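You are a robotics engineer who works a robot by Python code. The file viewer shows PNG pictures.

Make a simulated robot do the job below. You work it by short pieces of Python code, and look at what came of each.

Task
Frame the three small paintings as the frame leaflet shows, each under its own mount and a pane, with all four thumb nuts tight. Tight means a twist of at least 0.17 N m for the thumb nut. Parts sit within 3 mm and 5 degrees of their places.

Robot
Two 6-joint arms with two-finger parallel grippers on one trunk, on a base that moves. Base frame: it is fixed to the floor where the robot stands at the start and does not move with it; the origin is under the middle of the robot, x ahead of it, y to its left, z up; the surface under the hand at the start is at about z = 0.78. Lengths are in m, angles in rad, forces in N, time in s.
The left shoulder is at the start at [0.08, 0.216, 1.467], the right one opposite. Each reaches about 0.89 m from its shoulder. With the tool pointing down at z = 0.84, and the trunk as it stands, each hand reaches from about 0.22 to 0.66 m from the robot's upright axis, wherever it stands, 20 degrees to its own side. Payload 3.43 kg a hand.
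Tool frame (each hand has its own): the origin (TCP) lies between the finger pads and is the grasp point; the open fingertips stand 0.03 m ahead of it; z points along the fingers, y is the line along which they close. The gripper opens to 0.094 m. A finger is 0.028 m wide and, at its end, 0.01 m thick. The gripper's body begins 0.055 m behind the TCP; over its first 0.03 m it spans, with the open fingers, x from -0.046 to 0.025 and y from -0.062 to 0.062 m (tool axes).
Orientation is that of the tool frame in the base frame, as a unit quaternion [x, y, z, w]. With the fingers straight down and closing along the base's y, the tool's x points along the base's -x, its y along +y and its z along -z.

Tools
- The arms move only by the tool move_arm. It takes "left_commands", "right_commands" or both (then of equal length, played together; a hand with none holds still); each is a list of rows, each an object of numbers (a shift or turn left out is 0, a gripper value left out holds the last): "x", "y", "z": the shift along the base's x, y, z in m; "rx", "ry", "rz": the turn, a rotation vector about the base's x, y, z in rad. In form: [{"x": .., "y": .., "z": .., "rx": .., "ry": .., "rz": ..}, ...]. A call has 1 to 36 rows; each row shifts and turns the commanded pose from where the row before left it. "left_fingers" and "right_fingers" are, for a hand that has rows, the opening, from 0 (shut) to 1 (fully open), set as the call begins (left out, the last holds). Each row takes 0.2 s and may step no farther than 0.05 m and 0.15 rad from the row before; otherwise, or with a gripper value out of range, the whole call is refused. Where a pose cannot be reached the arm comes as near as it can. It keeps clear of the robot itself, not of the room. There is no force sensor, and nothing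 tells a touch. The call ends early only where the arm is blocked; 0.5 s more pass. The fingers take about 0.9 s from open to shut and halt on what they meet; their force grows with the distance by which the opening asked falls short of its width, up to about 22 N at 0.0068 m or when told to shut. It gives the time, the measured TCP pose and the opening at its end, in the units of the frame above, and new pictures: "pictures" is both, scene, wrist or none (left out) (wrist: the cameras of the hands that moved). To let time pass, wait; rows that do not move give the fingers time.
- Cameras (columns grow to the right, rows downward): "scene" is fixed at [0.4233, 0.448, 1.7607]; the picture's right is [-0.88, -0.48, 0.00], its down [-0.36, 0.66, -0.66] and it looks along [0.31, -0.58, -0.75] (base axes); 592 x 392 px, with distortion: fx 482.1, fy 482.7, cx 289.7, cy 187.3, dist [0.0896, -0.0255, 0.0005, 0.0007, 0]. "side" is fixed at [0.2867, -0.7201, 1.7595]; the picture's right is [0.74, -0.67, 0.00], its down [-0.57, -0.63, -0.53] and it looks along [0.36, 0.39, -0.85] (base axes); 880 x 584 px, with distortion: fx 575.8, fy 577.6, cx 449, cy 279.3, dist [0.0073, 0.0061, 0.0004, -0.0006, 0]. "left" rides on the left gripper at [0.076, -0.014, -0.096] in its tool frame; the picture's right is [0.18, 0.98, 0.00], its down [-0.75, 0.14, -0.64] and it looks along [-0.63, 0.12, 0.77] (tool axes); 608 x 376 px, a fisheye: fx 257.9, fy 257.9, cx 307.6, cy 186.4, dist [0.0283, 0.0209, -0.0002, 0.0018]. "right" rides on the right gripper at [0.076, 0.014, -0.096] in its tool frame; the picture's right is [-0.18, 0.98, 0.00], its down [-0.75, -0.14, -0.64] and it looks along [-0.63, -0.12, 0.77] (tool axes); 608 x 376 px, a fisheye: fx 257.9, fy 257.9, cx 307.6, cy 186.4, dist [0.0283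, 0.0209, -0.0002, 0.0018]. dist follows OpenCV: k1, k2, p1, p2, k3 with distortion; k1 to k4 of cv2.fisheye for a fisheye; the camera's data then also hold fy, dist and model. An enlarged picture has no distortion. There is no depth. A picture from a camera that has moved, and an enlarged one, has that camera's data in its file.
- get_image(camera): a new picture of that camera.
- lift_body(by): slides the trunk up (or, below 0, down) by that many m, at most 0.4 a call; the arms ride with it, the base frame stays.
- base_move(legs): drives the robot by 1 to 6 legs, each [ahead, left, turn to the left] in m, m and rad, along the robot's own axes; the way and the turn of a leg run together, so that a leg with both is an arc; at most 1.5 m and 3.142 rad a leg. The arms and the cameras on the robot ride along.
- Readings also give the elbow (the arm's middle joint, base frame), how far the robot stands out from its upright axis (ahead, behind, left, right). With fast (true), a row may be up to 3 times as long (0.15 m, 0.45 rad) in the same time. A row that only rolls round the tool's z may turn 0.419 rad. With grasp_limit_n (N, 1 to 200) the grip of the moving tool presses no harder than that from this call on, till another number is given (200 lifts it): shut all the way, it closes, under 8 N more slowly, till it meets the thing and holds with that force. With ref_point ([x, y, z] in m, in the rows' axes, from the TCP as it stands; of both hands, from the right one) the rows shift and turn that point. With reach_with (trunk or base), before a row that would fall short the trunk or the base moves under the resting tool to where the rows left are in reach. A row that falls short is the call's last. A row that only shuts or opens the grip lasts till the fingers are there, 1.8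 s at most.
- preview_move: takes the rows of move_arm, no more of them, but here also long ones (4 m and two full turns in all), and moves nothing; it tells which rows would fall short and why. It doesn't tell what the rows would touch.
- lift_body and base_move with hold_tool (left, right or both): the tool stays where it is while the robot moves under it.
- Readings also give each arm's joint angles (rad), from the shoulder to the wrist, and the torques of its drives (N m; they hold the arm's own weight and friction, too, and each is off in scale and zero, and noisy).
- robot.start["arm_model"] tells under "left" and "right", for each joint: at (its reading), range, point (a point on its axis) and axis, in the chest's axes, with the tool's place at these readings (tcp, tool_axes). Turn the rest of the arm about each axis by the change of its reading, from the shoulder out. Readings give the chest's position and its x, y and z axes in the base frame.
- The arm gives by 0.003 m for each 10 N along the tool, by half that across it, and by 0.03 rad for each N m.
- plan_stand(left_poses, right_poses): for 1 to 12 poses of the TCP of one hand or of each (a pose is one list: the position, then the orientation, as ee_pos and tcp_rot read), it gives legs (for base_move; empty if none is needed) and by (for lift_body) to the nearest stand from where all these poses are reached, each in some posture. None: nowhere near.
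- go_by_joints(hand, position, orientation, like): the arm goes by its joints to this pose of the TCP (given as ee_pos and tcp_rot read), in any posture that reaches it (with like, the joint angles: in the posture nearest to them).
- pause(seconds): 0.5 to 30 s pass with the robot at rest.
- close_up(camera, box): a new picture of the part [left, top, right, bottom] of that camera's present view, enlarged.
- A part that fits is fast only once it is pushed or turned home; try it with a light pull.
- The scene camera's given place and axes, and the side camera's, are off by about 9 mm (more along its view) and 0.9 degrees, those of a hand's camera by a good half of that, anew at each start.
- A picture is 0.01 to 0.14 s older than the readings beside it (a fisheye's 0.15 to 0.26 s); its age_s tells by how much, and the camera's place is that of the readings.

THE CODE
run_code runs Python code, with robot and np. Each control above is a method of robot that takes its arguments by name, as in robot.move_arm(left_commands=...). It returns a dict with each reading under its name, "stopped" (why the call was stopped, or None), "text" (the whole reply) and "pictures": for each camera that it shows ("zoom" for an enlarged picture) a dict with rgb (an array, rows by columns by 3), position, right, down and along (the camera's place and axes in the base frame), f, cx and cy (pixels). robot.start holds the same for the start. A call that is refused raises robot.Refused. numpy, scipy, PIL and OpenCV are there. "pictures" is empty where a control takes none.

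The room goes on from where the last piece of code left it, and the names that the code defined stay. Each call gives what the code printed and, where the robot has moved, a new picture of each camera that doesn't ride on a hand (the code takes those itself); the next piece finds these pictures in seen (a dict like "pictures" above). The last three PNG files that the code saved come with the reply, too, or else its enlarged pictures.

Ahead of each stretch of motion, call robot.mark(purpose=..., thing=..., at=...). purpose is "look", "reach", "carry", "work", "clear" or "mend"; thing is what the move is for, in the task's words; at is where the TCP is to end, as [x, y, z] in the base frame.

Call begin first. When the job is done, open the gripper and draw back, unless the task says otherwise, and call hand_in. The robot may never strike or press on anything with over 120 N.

Request:
begin()

```text
The code runs in /workdir/runs/start0.
t: 0.0
left_ee_pos: [0.5556, 0.4101, 1.0634]
left_tcp_rot: [0.001, 1.0, 0.0, -0.001]
left_opening: 0.094
left_joint angles: [0.389, 0.513, 0.0, 1.491, 0.0, -2.004, -0.389]
left_joint torques: [-0.39, 16.82, 0.48, 7.31, 0.02, -0.24, -0.02]
left_elbow: [0.2753, 0.2955, 1.1672]
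right_ee_pos: [0.4884, -0.41, 1.0295]
right_tcp_rot: [0.0, 1.0, 0.0, -0.001]
right_opening: 0.0939
right_joint angles: [0.445, 0.319, 0.0, 1.686, 0.0, -2.005, -0.445]
right_joint torques: [1.0, 15.39, -1.1, 6.91, -0.14, -0.11, 0.06]
right_elbow: [0.2131, -0.2788, 1.133]
trunk travel left (down, up): [-0.798, 0.042]
robot x, y, heading: [0.003, 0.0011, 0.0]
stands out: [0.607, 0.332, 0.473, 0.472]
chest position: [0.0013, -0.001, 1.4656]
chest axes: [[1.0, 0.0, -0.0003], [0.0, 1.0, 0.0], [0.0003, 0.0, 1.0]]
at 0 s; pictures: scene, side
```

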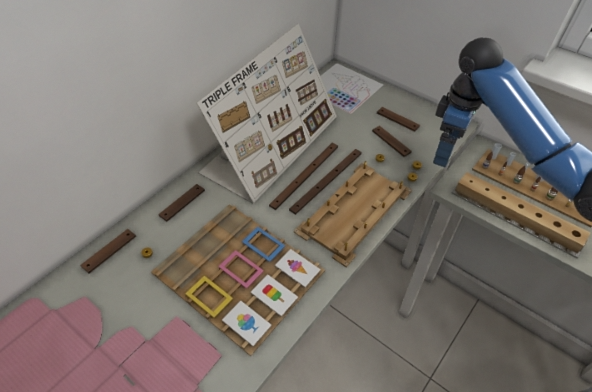

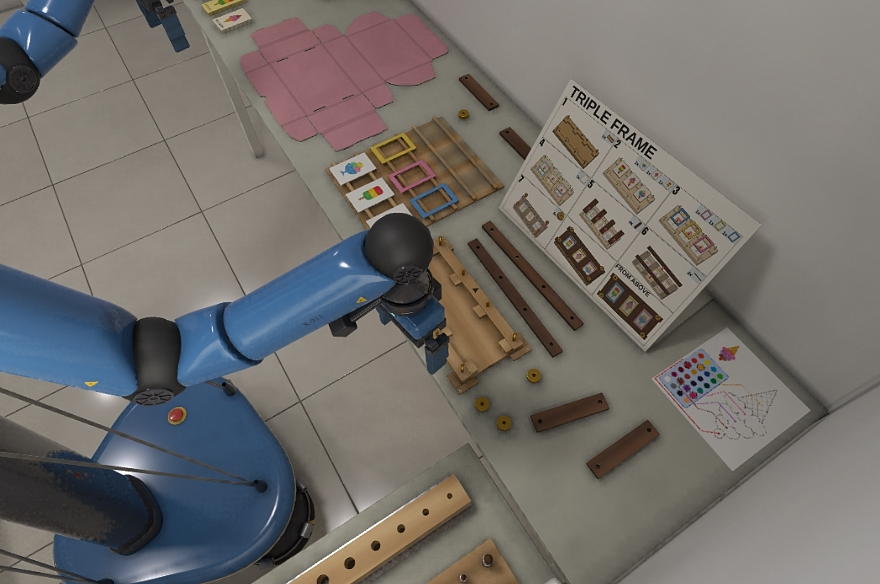

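```python
from PIL import Image
import cv2
print(robot.start.keys())
print(robot.start['arm_model'])
def save(p,name,scale=1):
    im=Image.fromarray(np.asarray(p['rgb']).astype(np.uint8))
    if scale!=1: im=im.resize((int(im.width*scale),int(im.height*scale)),Image.LANCZOS)
    im.save(name)
r=robot.close_up(camera='side',box=[490,70,770,360]); print(r['text']); z=r['pictures']['zoom']; print({k:v for k,v in z.items() if k!='rgb'}, z['rgb'].shape); save(z,'a.png')
r=robot.close_up(camera='scene',box=[190,20,345,205]); z=r['pictures']['zoom']; save(z,'b.png')
```

```text
dict_keys(['stopped', 'text', 't', 'left_ee_pos', 'left_tcp_rot', 'left_opening', 'left_joint angles', 'left_joint torques', 'left_elbow', 'right_ee_pos', 'right_tcp_rot', 'right_opening', 'right_joint angles', 'right_joint torques', 'right_elbow', 'trunk travel left (down, up)', 'robot x, y, heading', 'stands out', 'chest position', 'chest axes', 'pictures', 'arm_model'])
{'left': {'at': [0.38991, 0.51295, 0.0, 1.49103, 0.0, -2.00416, -0.38991], 'range': [[-1.8675, 1.8675], [-1.15192, 2.16421], [0.0, 0.0], [0.03491, 2.56563], [-2.86234, 2.86234], [-2.00713, 2.00713], [-3.00197, 3.00197]], 'point': [[0.0796, 0.2156, 0.1021], [0.0796, 0.2156, 0.0002], [0.129, 0.2359, -0.0945], [0.2741, 0.2955, -0.2973], [0.3737, 0.3364, -0.2882], [0.555, 0.4109, -0.1975], [0.555, 0.4109, -0.2675]], 'axis': [[-0.0003, 0.0, 1.0], [0.38, -0.925, 0.0001], [0.0, 0.0, 0.0], [0.38, -0.925, 0.0001], [-0.8394, -0.3449, -0.4201], [0.3801, -0.925, 0.0], [-0.0002, 0.0, 1.0]], 'slides': [False, False, False, False, False, False, False], 'tcp': [0.5551, 0.4109, -0.4025], 'tool_axes': [[-1.0, 0.0, -0.0002], [0.0, 1.0, 0.0], [0.0002, 0.0, -1.0]]}, 'right': {'at': [0.44488, 0.31905, 0.0, 1.68616, 0.0, -2.00521, -0.44471], 'range': [[-1.8675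, 1.8675], [-1.15192, 2.16421], [0.0, 0.0], [0.03491, 2.56563], [-2.86234, 2.86234], [-2.00713, 2.00713], [-3.00197, 3.00197]], 'point': [[0.0796, -0.2156, 0.1021], [0.0796, -0.2156, 0.0002], [0.1104, -0.2303, -0.103], [0.2141, -0.2797, -0.3323], [0.3113, -0.326, -0.323], [0.4881, -0.4103, -0.2321], [0.4882, -0.4103, -0.3021]], 'axis': [[0.0003, 0.0, -1.0], [-0.4303, -0.9027, -0.0001], [0.0, 0.0, 0.0], [-0.4303, -0.9027, -0.0001], [0.8187, -0.3903, 0.4212], [-0.4303, -0.9027, -0.0001], [0.0003, -0.0001, -1.0]], 'slides': [False, False, False, False, False, False, False], 'tcp': [0.4882, -0.4103, -0.4371], 'tool_axes': [[-1.0, 0.0001, -0.0003], [0.0001, 1.0, -0.0001], [0.0003, -0.0001, -1.0]]}}
2.01 times; it has an f, cx and cy of its own
{'position': array([ 0.2867, -0.7201,  1.7595]), 'right': array([ 0.7388, -0.6739,  0.    ]), 'down': array([-0.5719, -0.627 , -0.5289]), 'along': array([ 0.3565,  0.3908, -0.8487]), 'f': 1156.4, 'cx': 77.0, 'cy': 418.7, 'age_s': 0.055} (580, 880, 3)
at 0 s; pictures: a.png, b.png
```

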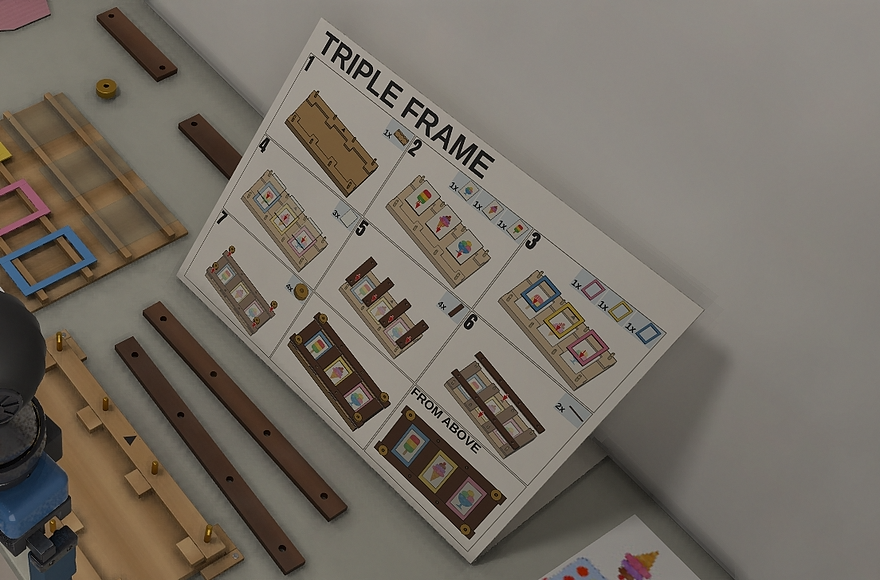

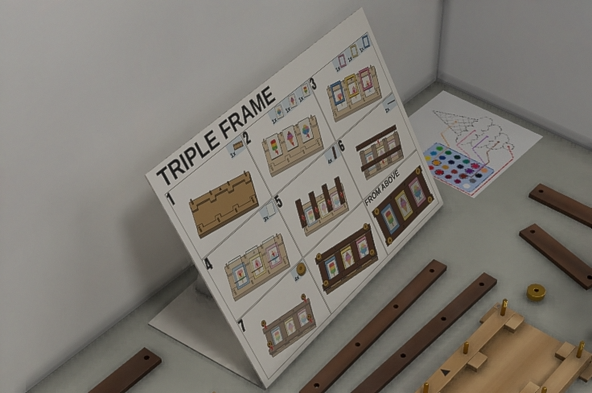

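```python
def zoom(cam,box):
    r=robot.close_up(camera=cam,box=[int(b) for b in box]); return r['pictures']['zoom']
def proj(p,P):
    P=np.asarray(P,float); d=P-np.asarray(p['position'])
    x=d@np.asarray(p['right']); y=d@np.asarray(p['down']); z=d@np.asarray(p['along'])
    x=x/z;y=y/z
    f=p['f']; fy=p.get('fy',f)
    if 'dist' in p and p['dist'] is not None:
        k=p['dist']
        if 'fish' in str(p.get('model','')):
            r=np.sqrt(x*x+y*y)+1e-12; th=np.arctan(r); th=np.where(z<0,np.pi-th,th)
            td=th*(1+k[0]*th**2+k[1]*th**4+k[2]*th**6+k[3]*th**8)
            s=np.where(z<0,-1,1)
            x,y=s*x*td/r,s*y*td/r
        else:
            r2=x*x+y*y; rad=1+k[0]*r2+k[1]*r2**2+k[4]*r2**3
            x,y=x*rad+2*k[2]*x*y+k[3]*(r2+2*x*x), y*rad+k[2]*(r2+2*y*y)+2*k[3]*x*y
    return np.stack([f*x+p['cx'],fy*y+p['cy']],-1)
def ray(p,uv):
    uv=np.asarray(uv,float); f=p['f']; fy=p.get('fy',f)
    K=np.array([[f,0,p['cx']],[0,fy,p['cy']],[0,0,1.]])
    pts=uv.reshape(-1,1,2)
    if 'dist' in p and p['dist'] is not None:
        if 'fish' in str(p.get('model','')):
            n=cv2.fisheye.undistortPoints(pts,K,np.array(p['dist'],float))
        else: n=cv2.undistortPoints(pts,K,np.array(p['dist'],float))
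        n=n.reshape(-1,2)
    else:
        n=(pts.reshape(-1,2)-[p['cx'],p['cy']])/[f,fy]
    d=n[:,:1]*np.asarray(p['right'])+n[:,1:]*np.asarray(p['down'])+np.asarray(p['along'])
    d/=np.linalg.norm(d,axis=1,keepdims=True)
    return d.reshape(uv.shape[:-1]+(3,))
def onz(p,uv,z):
    d=ray(p,uv); o=np.asarray(p['position'])
    t=(z-o[2])/d[...,2:3]
    return o+t*d
def tri(obs):
    A=np.zeros((3,3));b=np.zeros(3)
    for p,uv in obs:
        d=ray(p,uv);M=np.eye(3)-np.outer(d,d);A+=M;b+=M@np.asarray(p['position'])
    X=np.linalg.solve(A,b)
    res=[np.linalg.norm(np.cross(X-np.asarray(p['position']),ray(p,uv))) for p,uv in obs]
    return X,res
S=robot.start['pictures']
for c in S: print(c,{k:v for k,v in S[c].items() if k!='rgb'})
# leaflet rectification
zl=zoom('side',[490,70,770,360])
src=np.float32([[322,17],[704,311],[472,563],[177,275]])
cor=[ray(zl,s) for s in src]
W,H=1800,1350
Hm=cv2.getPerspectiveTransform(np.float32([[0,0],[W,0],[W,H],[0,H]]),src)
uu,vv=np.meshgrid(np.arange(W),np.arange(H))
pp=cv2.perspectiveTransform(np.stack([uu,vv],-1).astype(np.float32),Hm)
D=ray(zl,pp)
Pts=np.asarray(zl['position'])+D
out=np.zeros((H,W,3),np.float32); wt=np.zeros((H,W))
for bx in [490,580,670]:
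  for by in [70,140,210,280]:
    z=zoom('side',[bx,by,bx+130,by+86])
    uv=proj(z,Pts).astype(np.float32)
    im=cv2.remap(np.asarray(z['rgb']).astype(np.float32),uv[...,0],uv[...,1],cv2.INTER_CUBIC)
    h,w=z['rgb'].shape[:2]
    m=np.clip(np.minimum(np.minimum(uv[...,0],w-1-uv[...,0]),np.minimum(uv[...,1],h-1-uv[...,1]))-2,0,40)
    out+=im*m[...,None]; wt+=m
out=np.clip(out/np.maximum(wt,1e-6)[...,None]*1.4,0,255).astype(np.uint8)
Image.fromarray(out[100:560]).save('a.png');Image.fromarray(out[520:950]).save('b.png');Image.fromarray(out[900:]).save('c.png')
leaf=out
```

```text
scene {'position': array([0.4233, 0.448 , 1.7607]), 'right': array([-0.8781, -0.4785,  0.    ]), 'down': array([-0.3604,  0.6614, -0.6578]), 'along': array([ 0.3147, -0.5776, -0.7532]), 'f': 482.1, 'cx': 289.7, 'cy': 187.3, 'fy': 482.7, 'dist': array([ 0.0896, -0.0255,  0.0005,  0.0007,  0.    ]), 'model': 'radial', 'age_s': 0.048}
right {'position': array([ 0.4129, -0.3944,  1.1265]), 'right': array([ 1.831e-01,  9.831e-01, -3.000e-04]), 'down': array([ 0.7539, -0.1401,  0.6418]), 'along': array([ 0.6309, -0.1177, -0.7668]), 'f': 257.9, 'cx': 307.6, 'cy': 186.4, 'fy': 257.9, 'dist': array([ 0.0283,  0.0209, -0.0002,  0.0018]), 'model': 'fisheye', 'age_s': 0.238}
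left {'position': array([0.4793, 0.3954, 1.1605]), 'right': array([-1.831e-01,  9.831e-01,  5.000e-04]), 'down': array([0.7542, 0.1402, 0.6415]), 'along': array([ 0.6306,  0.1179, -0.7672]), 'f': 257.9, 'cx': 307.6, 'cy': 186.4, 'fy': 257.9, 'dist': array([ 0.0283,  0.0209, -0.0002,  0.0018]), 'model': 'fisheye', 'age_s': 0.224}
side {'position': array([ 0.2867, -0.7201,  1.7595]), 'right': array([ 0.7388, -0.6739,  0.    ]), 'down': array([-0.5719, -0.627 , -0.5289]), 'along': array([ 0.3565,  0.3908, -0.8487]), 'f': 575.8, 'cx': 449.0, 'cy': 279.3, 'fy': 577.6, 'dist': array([ 0.0073,  0.0061,  0.0004, -0.0006,  0.    ]), 'model': 'radial', 'age_s': 0.055}
at 0 s; pictures: a.png, b.png, c.png
```

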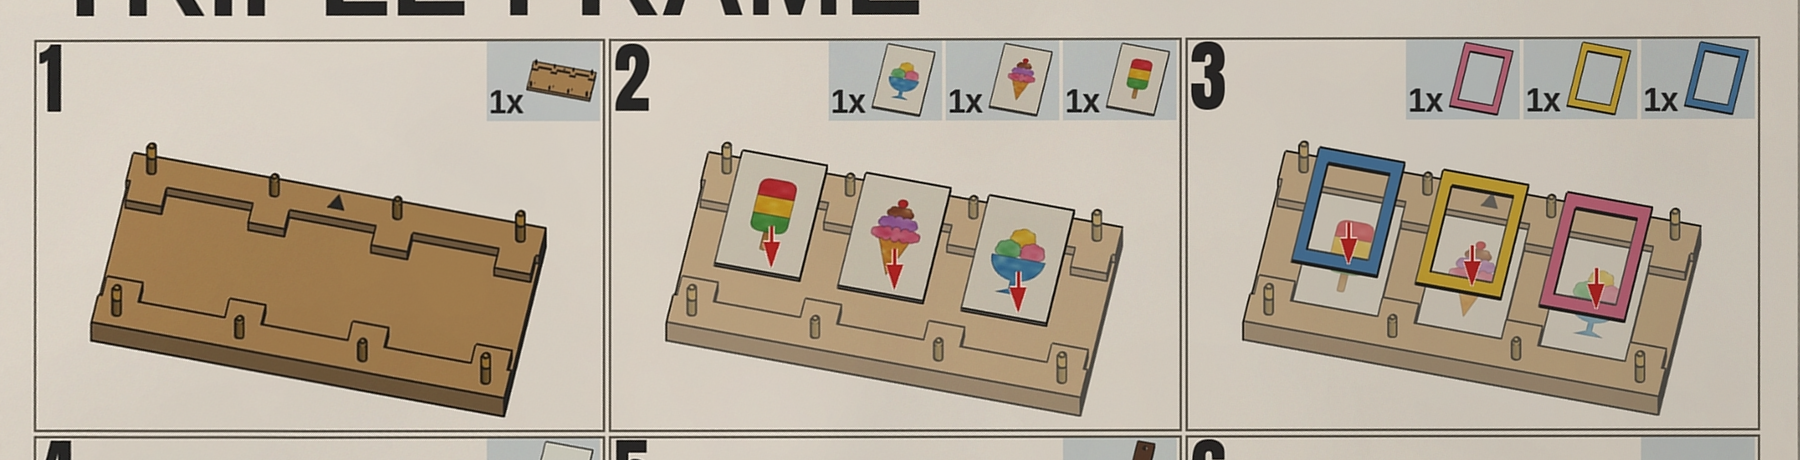

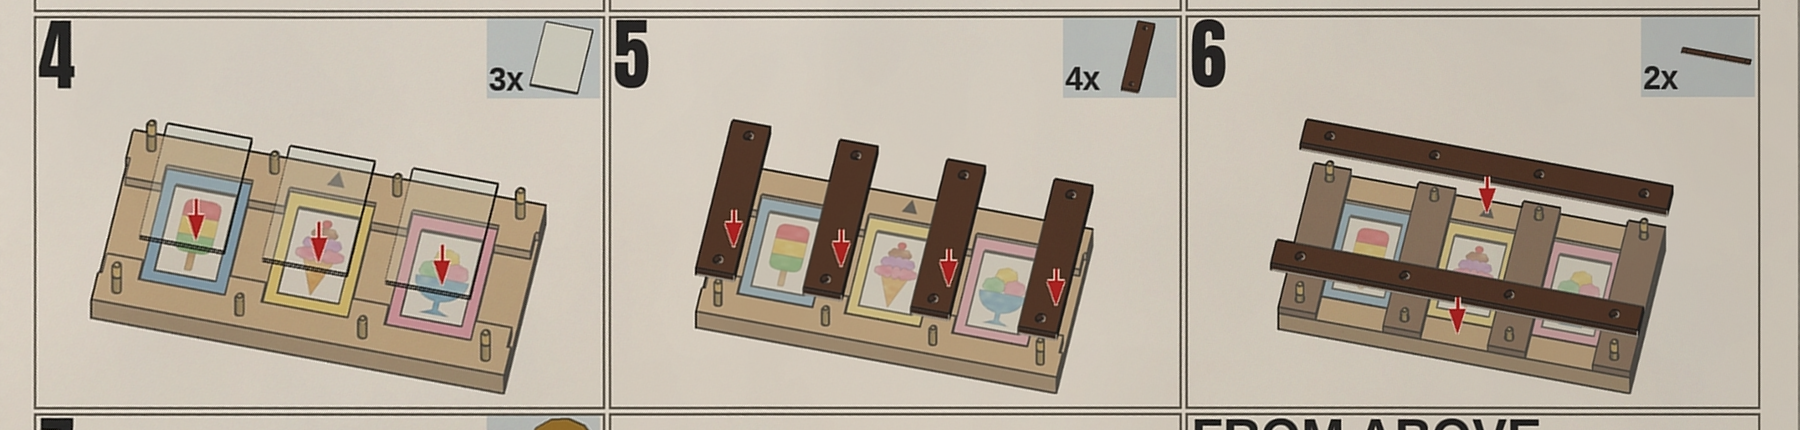

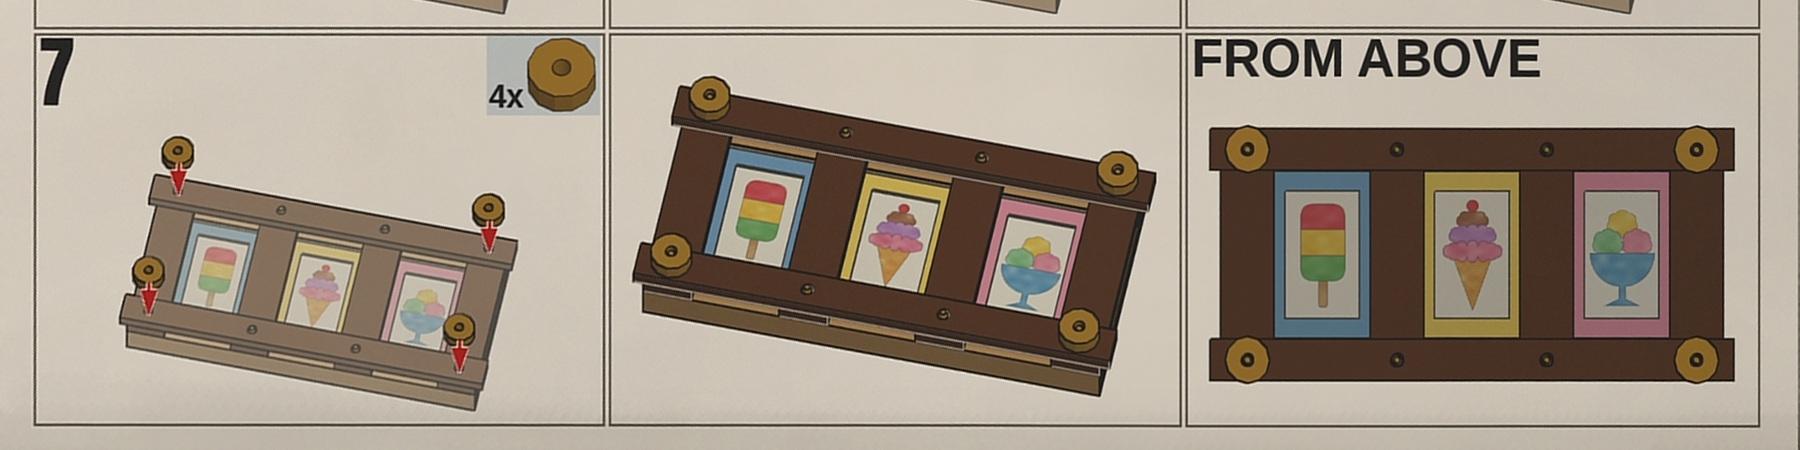

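```python
z1=zoom('scene',[285,150,425,275]); save(z1,'a.png',2)
z2=zoom('scene',[140,195,330,360]); save(z2,'b.png',2)
z3=zoom('side',[320,105,510,235]); save(z3,'c.png',1.5)
```

```text
at 0 s; pictures: a.png, b.png, c.png
```

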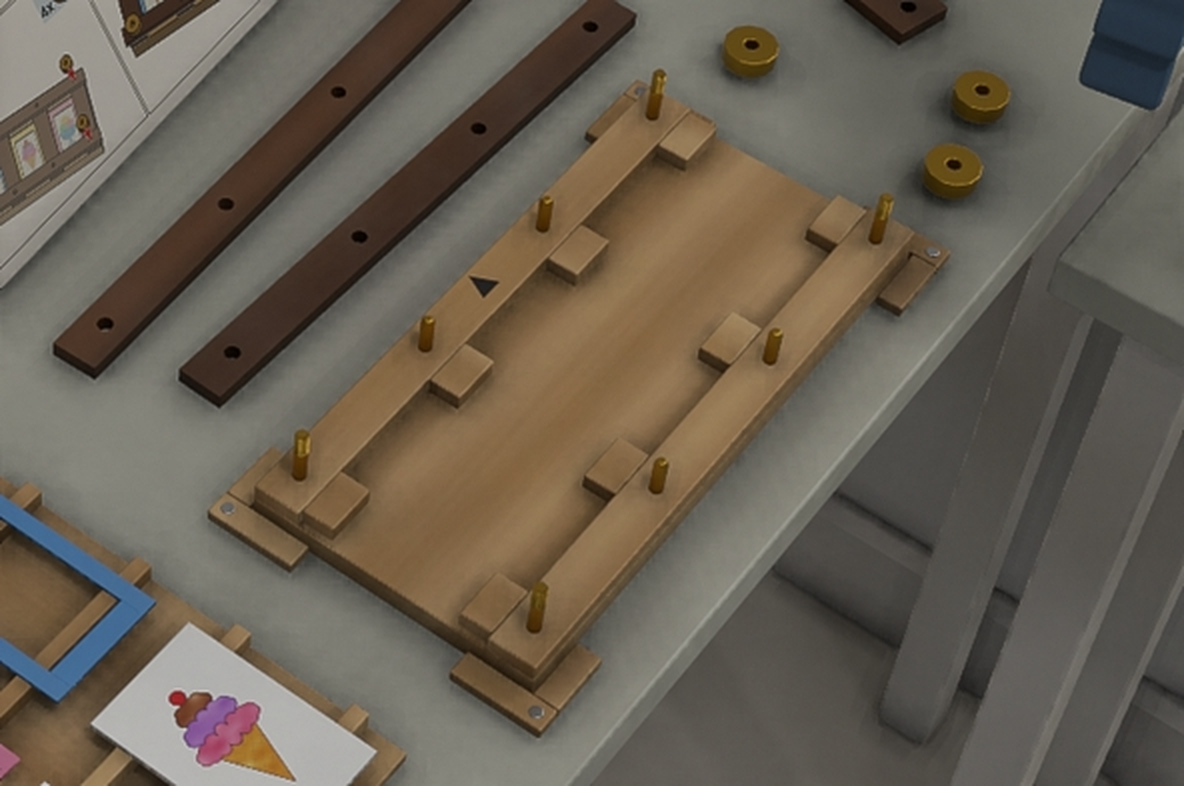

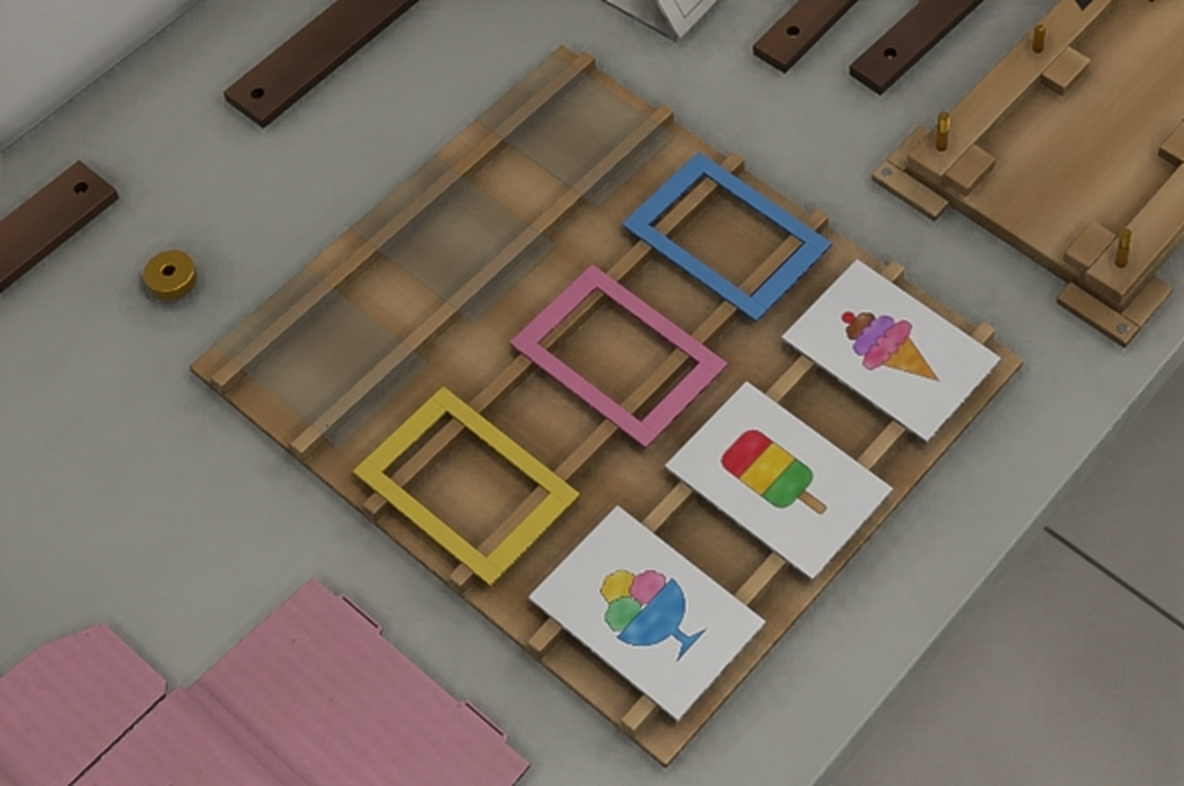

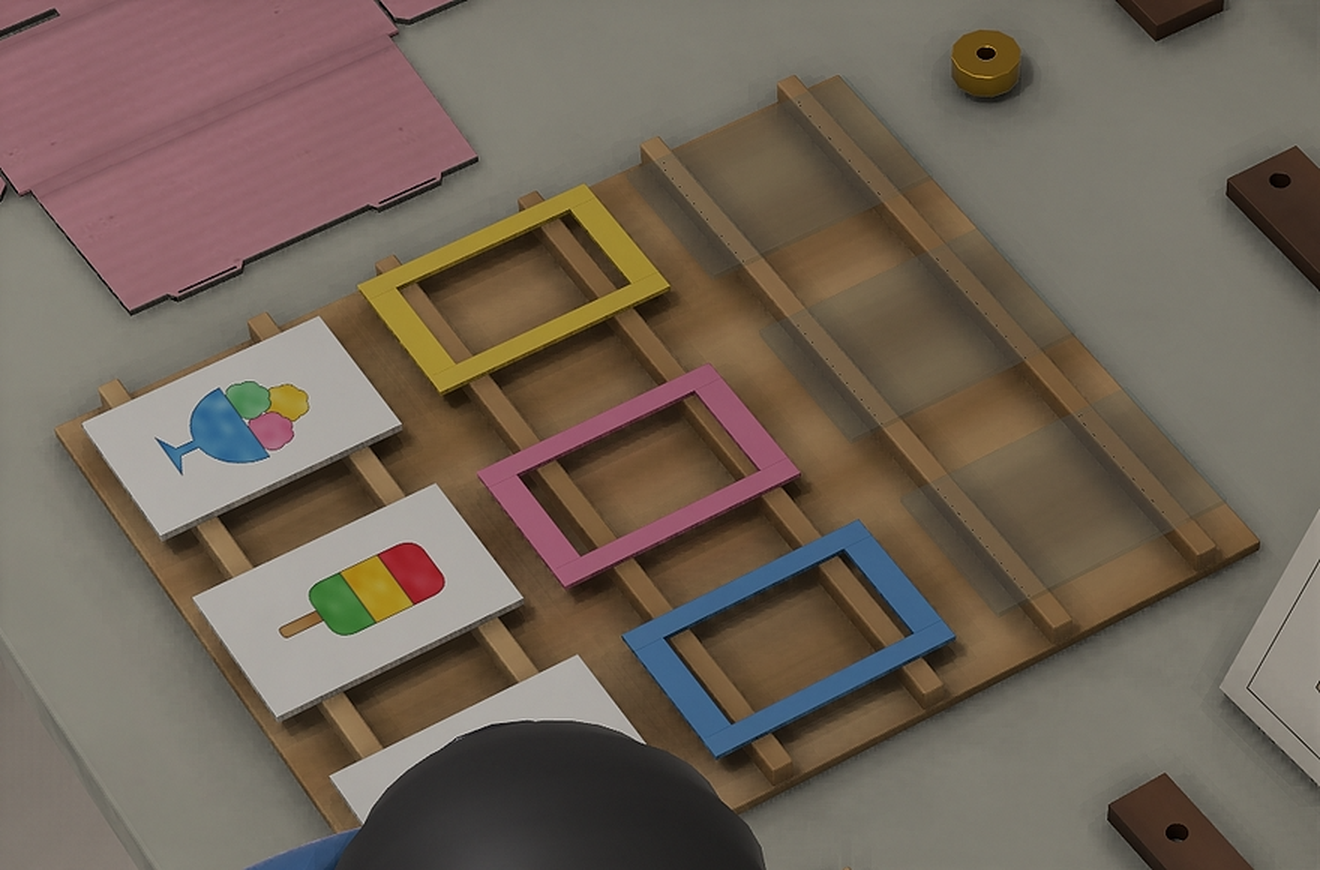

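```python
save(S['left'],'a.png',2);save(S['right'],'b.png',2)
z4=zoom('side',[410,215,620,440]); save(z4,'c.png',1.5)
```

```text
at 0 s; pictures: a.png, b.png, c.png
```

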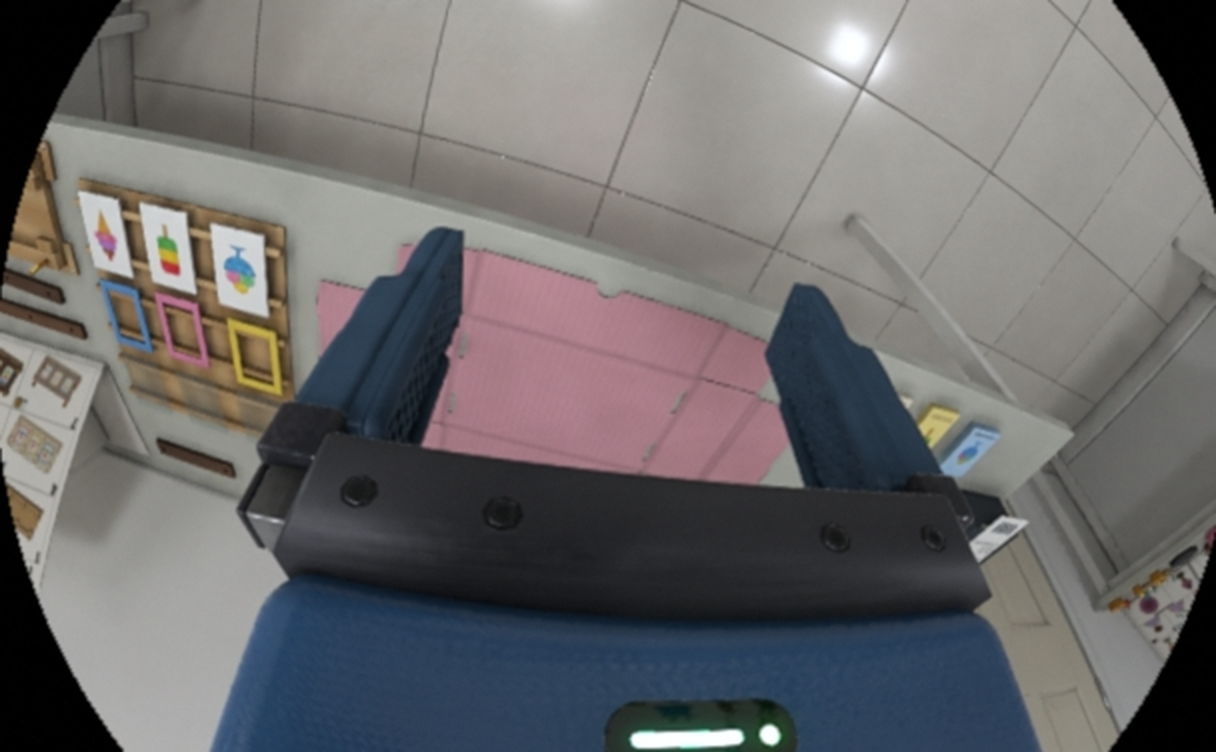

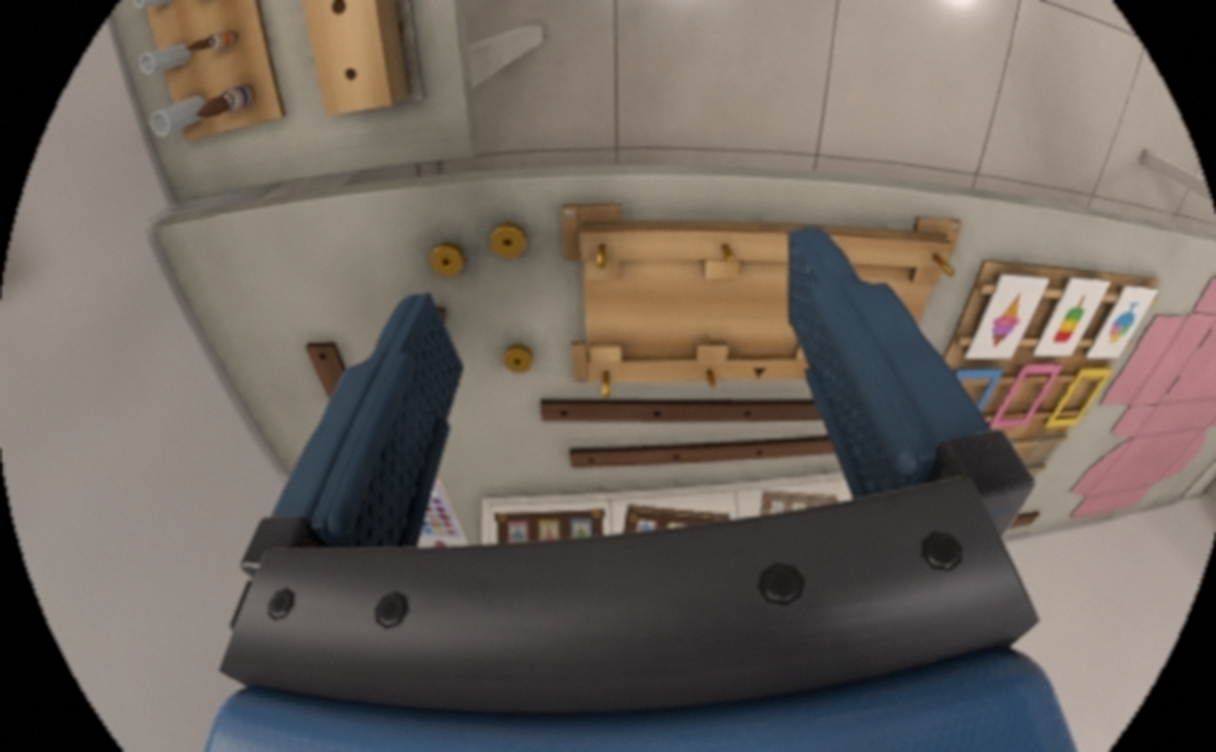

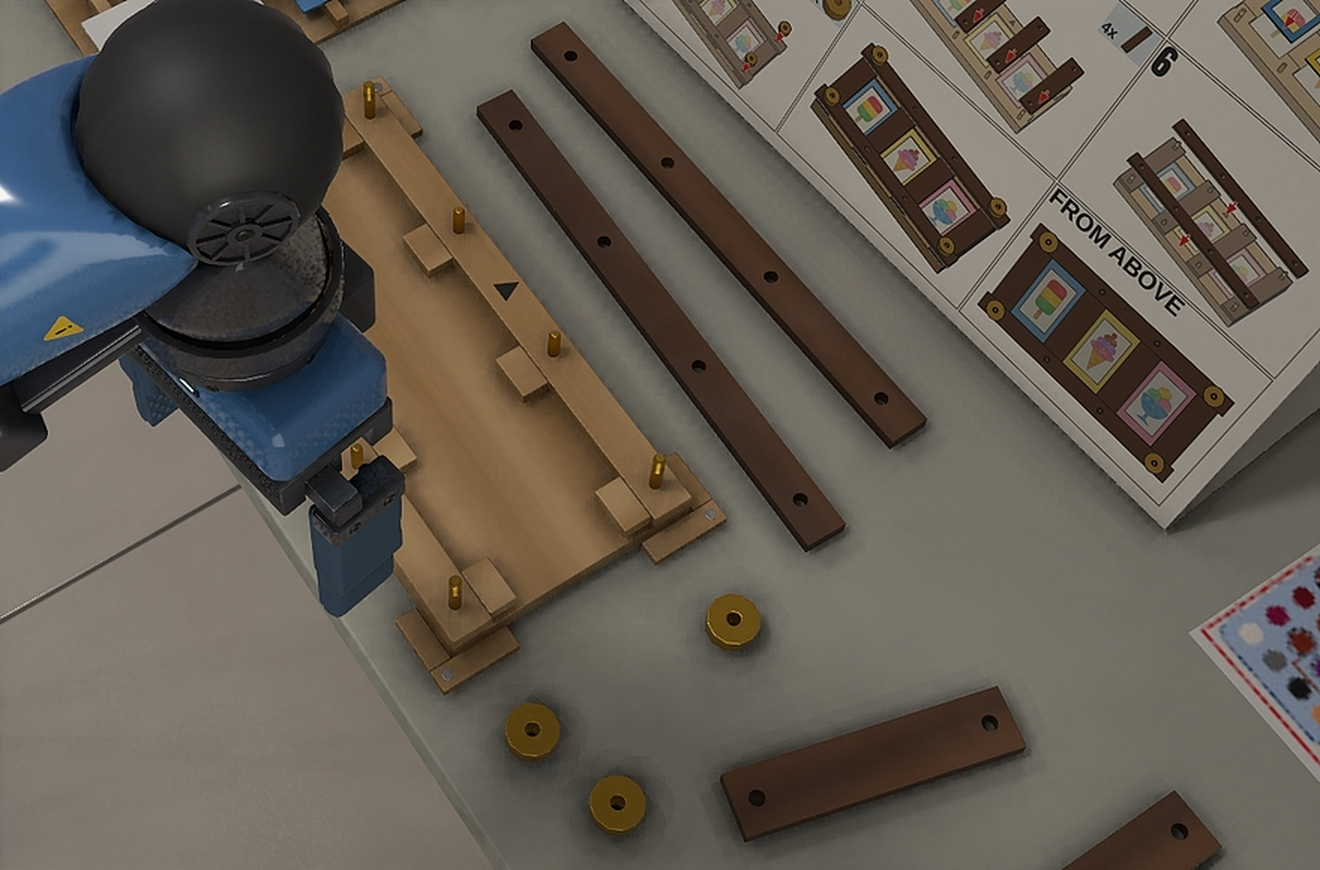

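```python
def cam_now(cam):
    return robot.get_image(camera=cam)['pictures'][cam]
def tiles(cam,box,mag=6):
    W,H={'side':(880,584),'scene':(592,392),'left':(608,376),'right':(608,376)}[cam]
    tw,th=W/mag,H/mag
    x0,y0,x1,y1=box
    nx=max(1,int(np.ceil((x1-x0-tw)/(tw*0.88)))+1); ny=max(1,int(np.ceil((y1-y0-th)/(th*0.88)))+1)
    T=[]
    for x in (np.linspace(x0,x1-tw,nx) if nx>1 else [(x0+x1-tw)/2]):
        for y in (np.linspace(y0,y1-th,ny) if ny>1 else [(y0+y1-th)/2]):
            x_=min(max(x,0),W-tw); y_=min(max(y,0),H-th)
            T.append(zoom(cam,[x_,y_,x_+tw,y_+th]))
    return T
def ortho(T,xr,yr,z,res):
    # rows: x decreasing, cols: y decreasing
    xs=np.arange(xr[1],xr[0],-res); ys=np.arange(yr[1],yr[0],-res)
    Y,X=np.meshgrid(ys,xs); P=np.stack([X,Y,np.full_like(X,z)],-1)
    out=np.zeros(X.shape+(3,),np.float32); wt=np.zeros(X.shape)
    for t in T:
        uv=proj(t,P).astype(np.float32); h,w=t['rgb'].shape[:2]
        m=np.clip(np.minimum(np.minimum(uv[...,0],w-1-uv[...,0]),np.minimum(uv[...,1],h-1-uv[...,1]))-2,0,30)
        if m.max()<=0: continue
        im=cv2.remap(np.asarray(t['rgb']).astype(np.float32),uv[...,0],uv[...,1],cv2.INTER_LINEAR)
        out+=im*m[...,None]; wt+=m
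    return np.clip(out/np.maximum(wt,1e-6)[...,None],0,255).astype(np.uint8)
def grid(im,xr,yr,res,step=0.05,gain=1.3):
    im=np.clip(im*gain,0,255).astype(np.uint8).copy()
    for x in np.arange(np.ceil(xr[0]/step)*step,xr[1],step):
        r=int(round((xr[1]-x)/res)); cv2.line(im,(0,r),(12,r),(255,0,0),1); cv2.putText(im,'%.3f'%x if step<0.02 else '%.2f'%x,(14,r+4),0,0.4,(255,0,0),1)
        for y in np.arange(np.ceil(yr[0]/step)*step,yr[1],step):
            c=int(round((yr[1]-y)/res)); cv2.drawMarker(im,(c,r),(0,255,255),0,5,1)
    for y in np.arange(np.ceil(yr[0]/step)*step,yr[1],step):
        c=int(round((yr[1]-y)/res)); cv2.line(im,(c,0),(c,12),(255,0,0),1); cv2.putText(im,'%.2f'%y,(c-16,24),0,0.4,(255,0,0),1)
    return im
import time
t0=time.time()
Tside=tiles('side',[320,60,680,490],5); Tscene=tiles('scene',[70,95,440,365],5)
print(len(Tside),len(Tscene),time.time()-t0)
xr,yr=(0.38,1.0),(-0.75,0.55)
Image.fromarray(grid(ortho(Tside,xr,yr,0.78,0.0008),xr,yr,0.0008)).save('a.png')
Image.fromarray(grid(ortho(Tscene,xr,yr,0.78,0.0008),xr,yr,0.0008)).save('b.png')
```

```text
15 16 13.726604461669922
at 0 s; pictures: a.png, b.png
```

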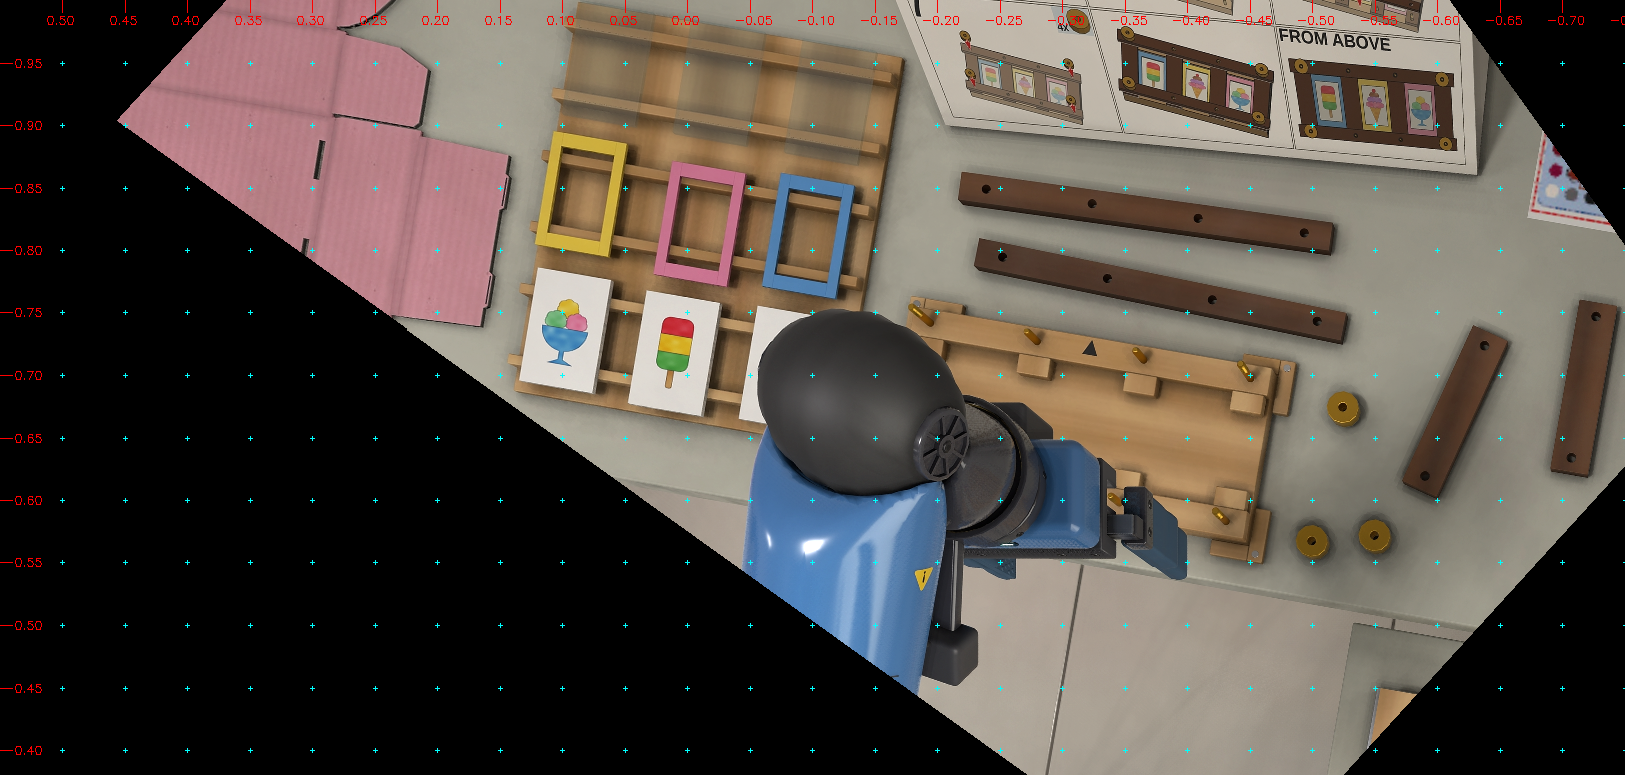

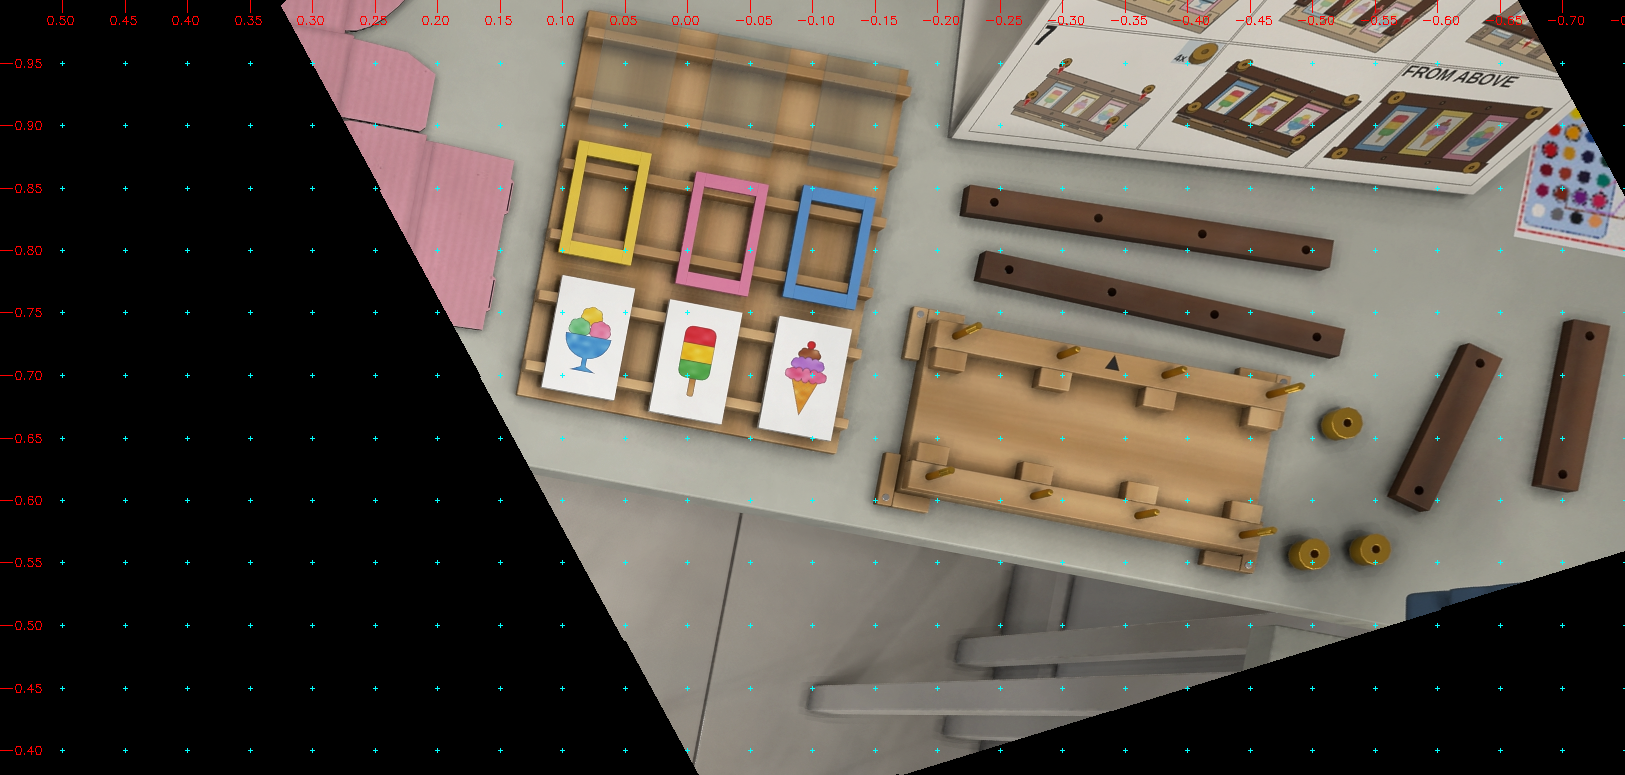

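```python
xr,yr=(-0.5,1.3),(-1.1,0.9)
Image.fromarray(grid(ortho([S['side']],xr,yr,0.78,0.0016),xr,yr,0.0016,0.1)).save('a.png')
Image.fromarray(grid(ortho([S['scene']],xr,yr,0.78,0.0016),xr,yr,0.0016,0.1)).save('b.png')
xr,yr=(-0.6,1.2),(-1.0,1.0)
Image.fromarray(grid(ortho([S['side']],xr,yr,0.25,0.0016),xr,yr,0.0016,0.1)).save('c.png')
```

```text
at 0 s; pictures: a.png, b.png, c.png
```

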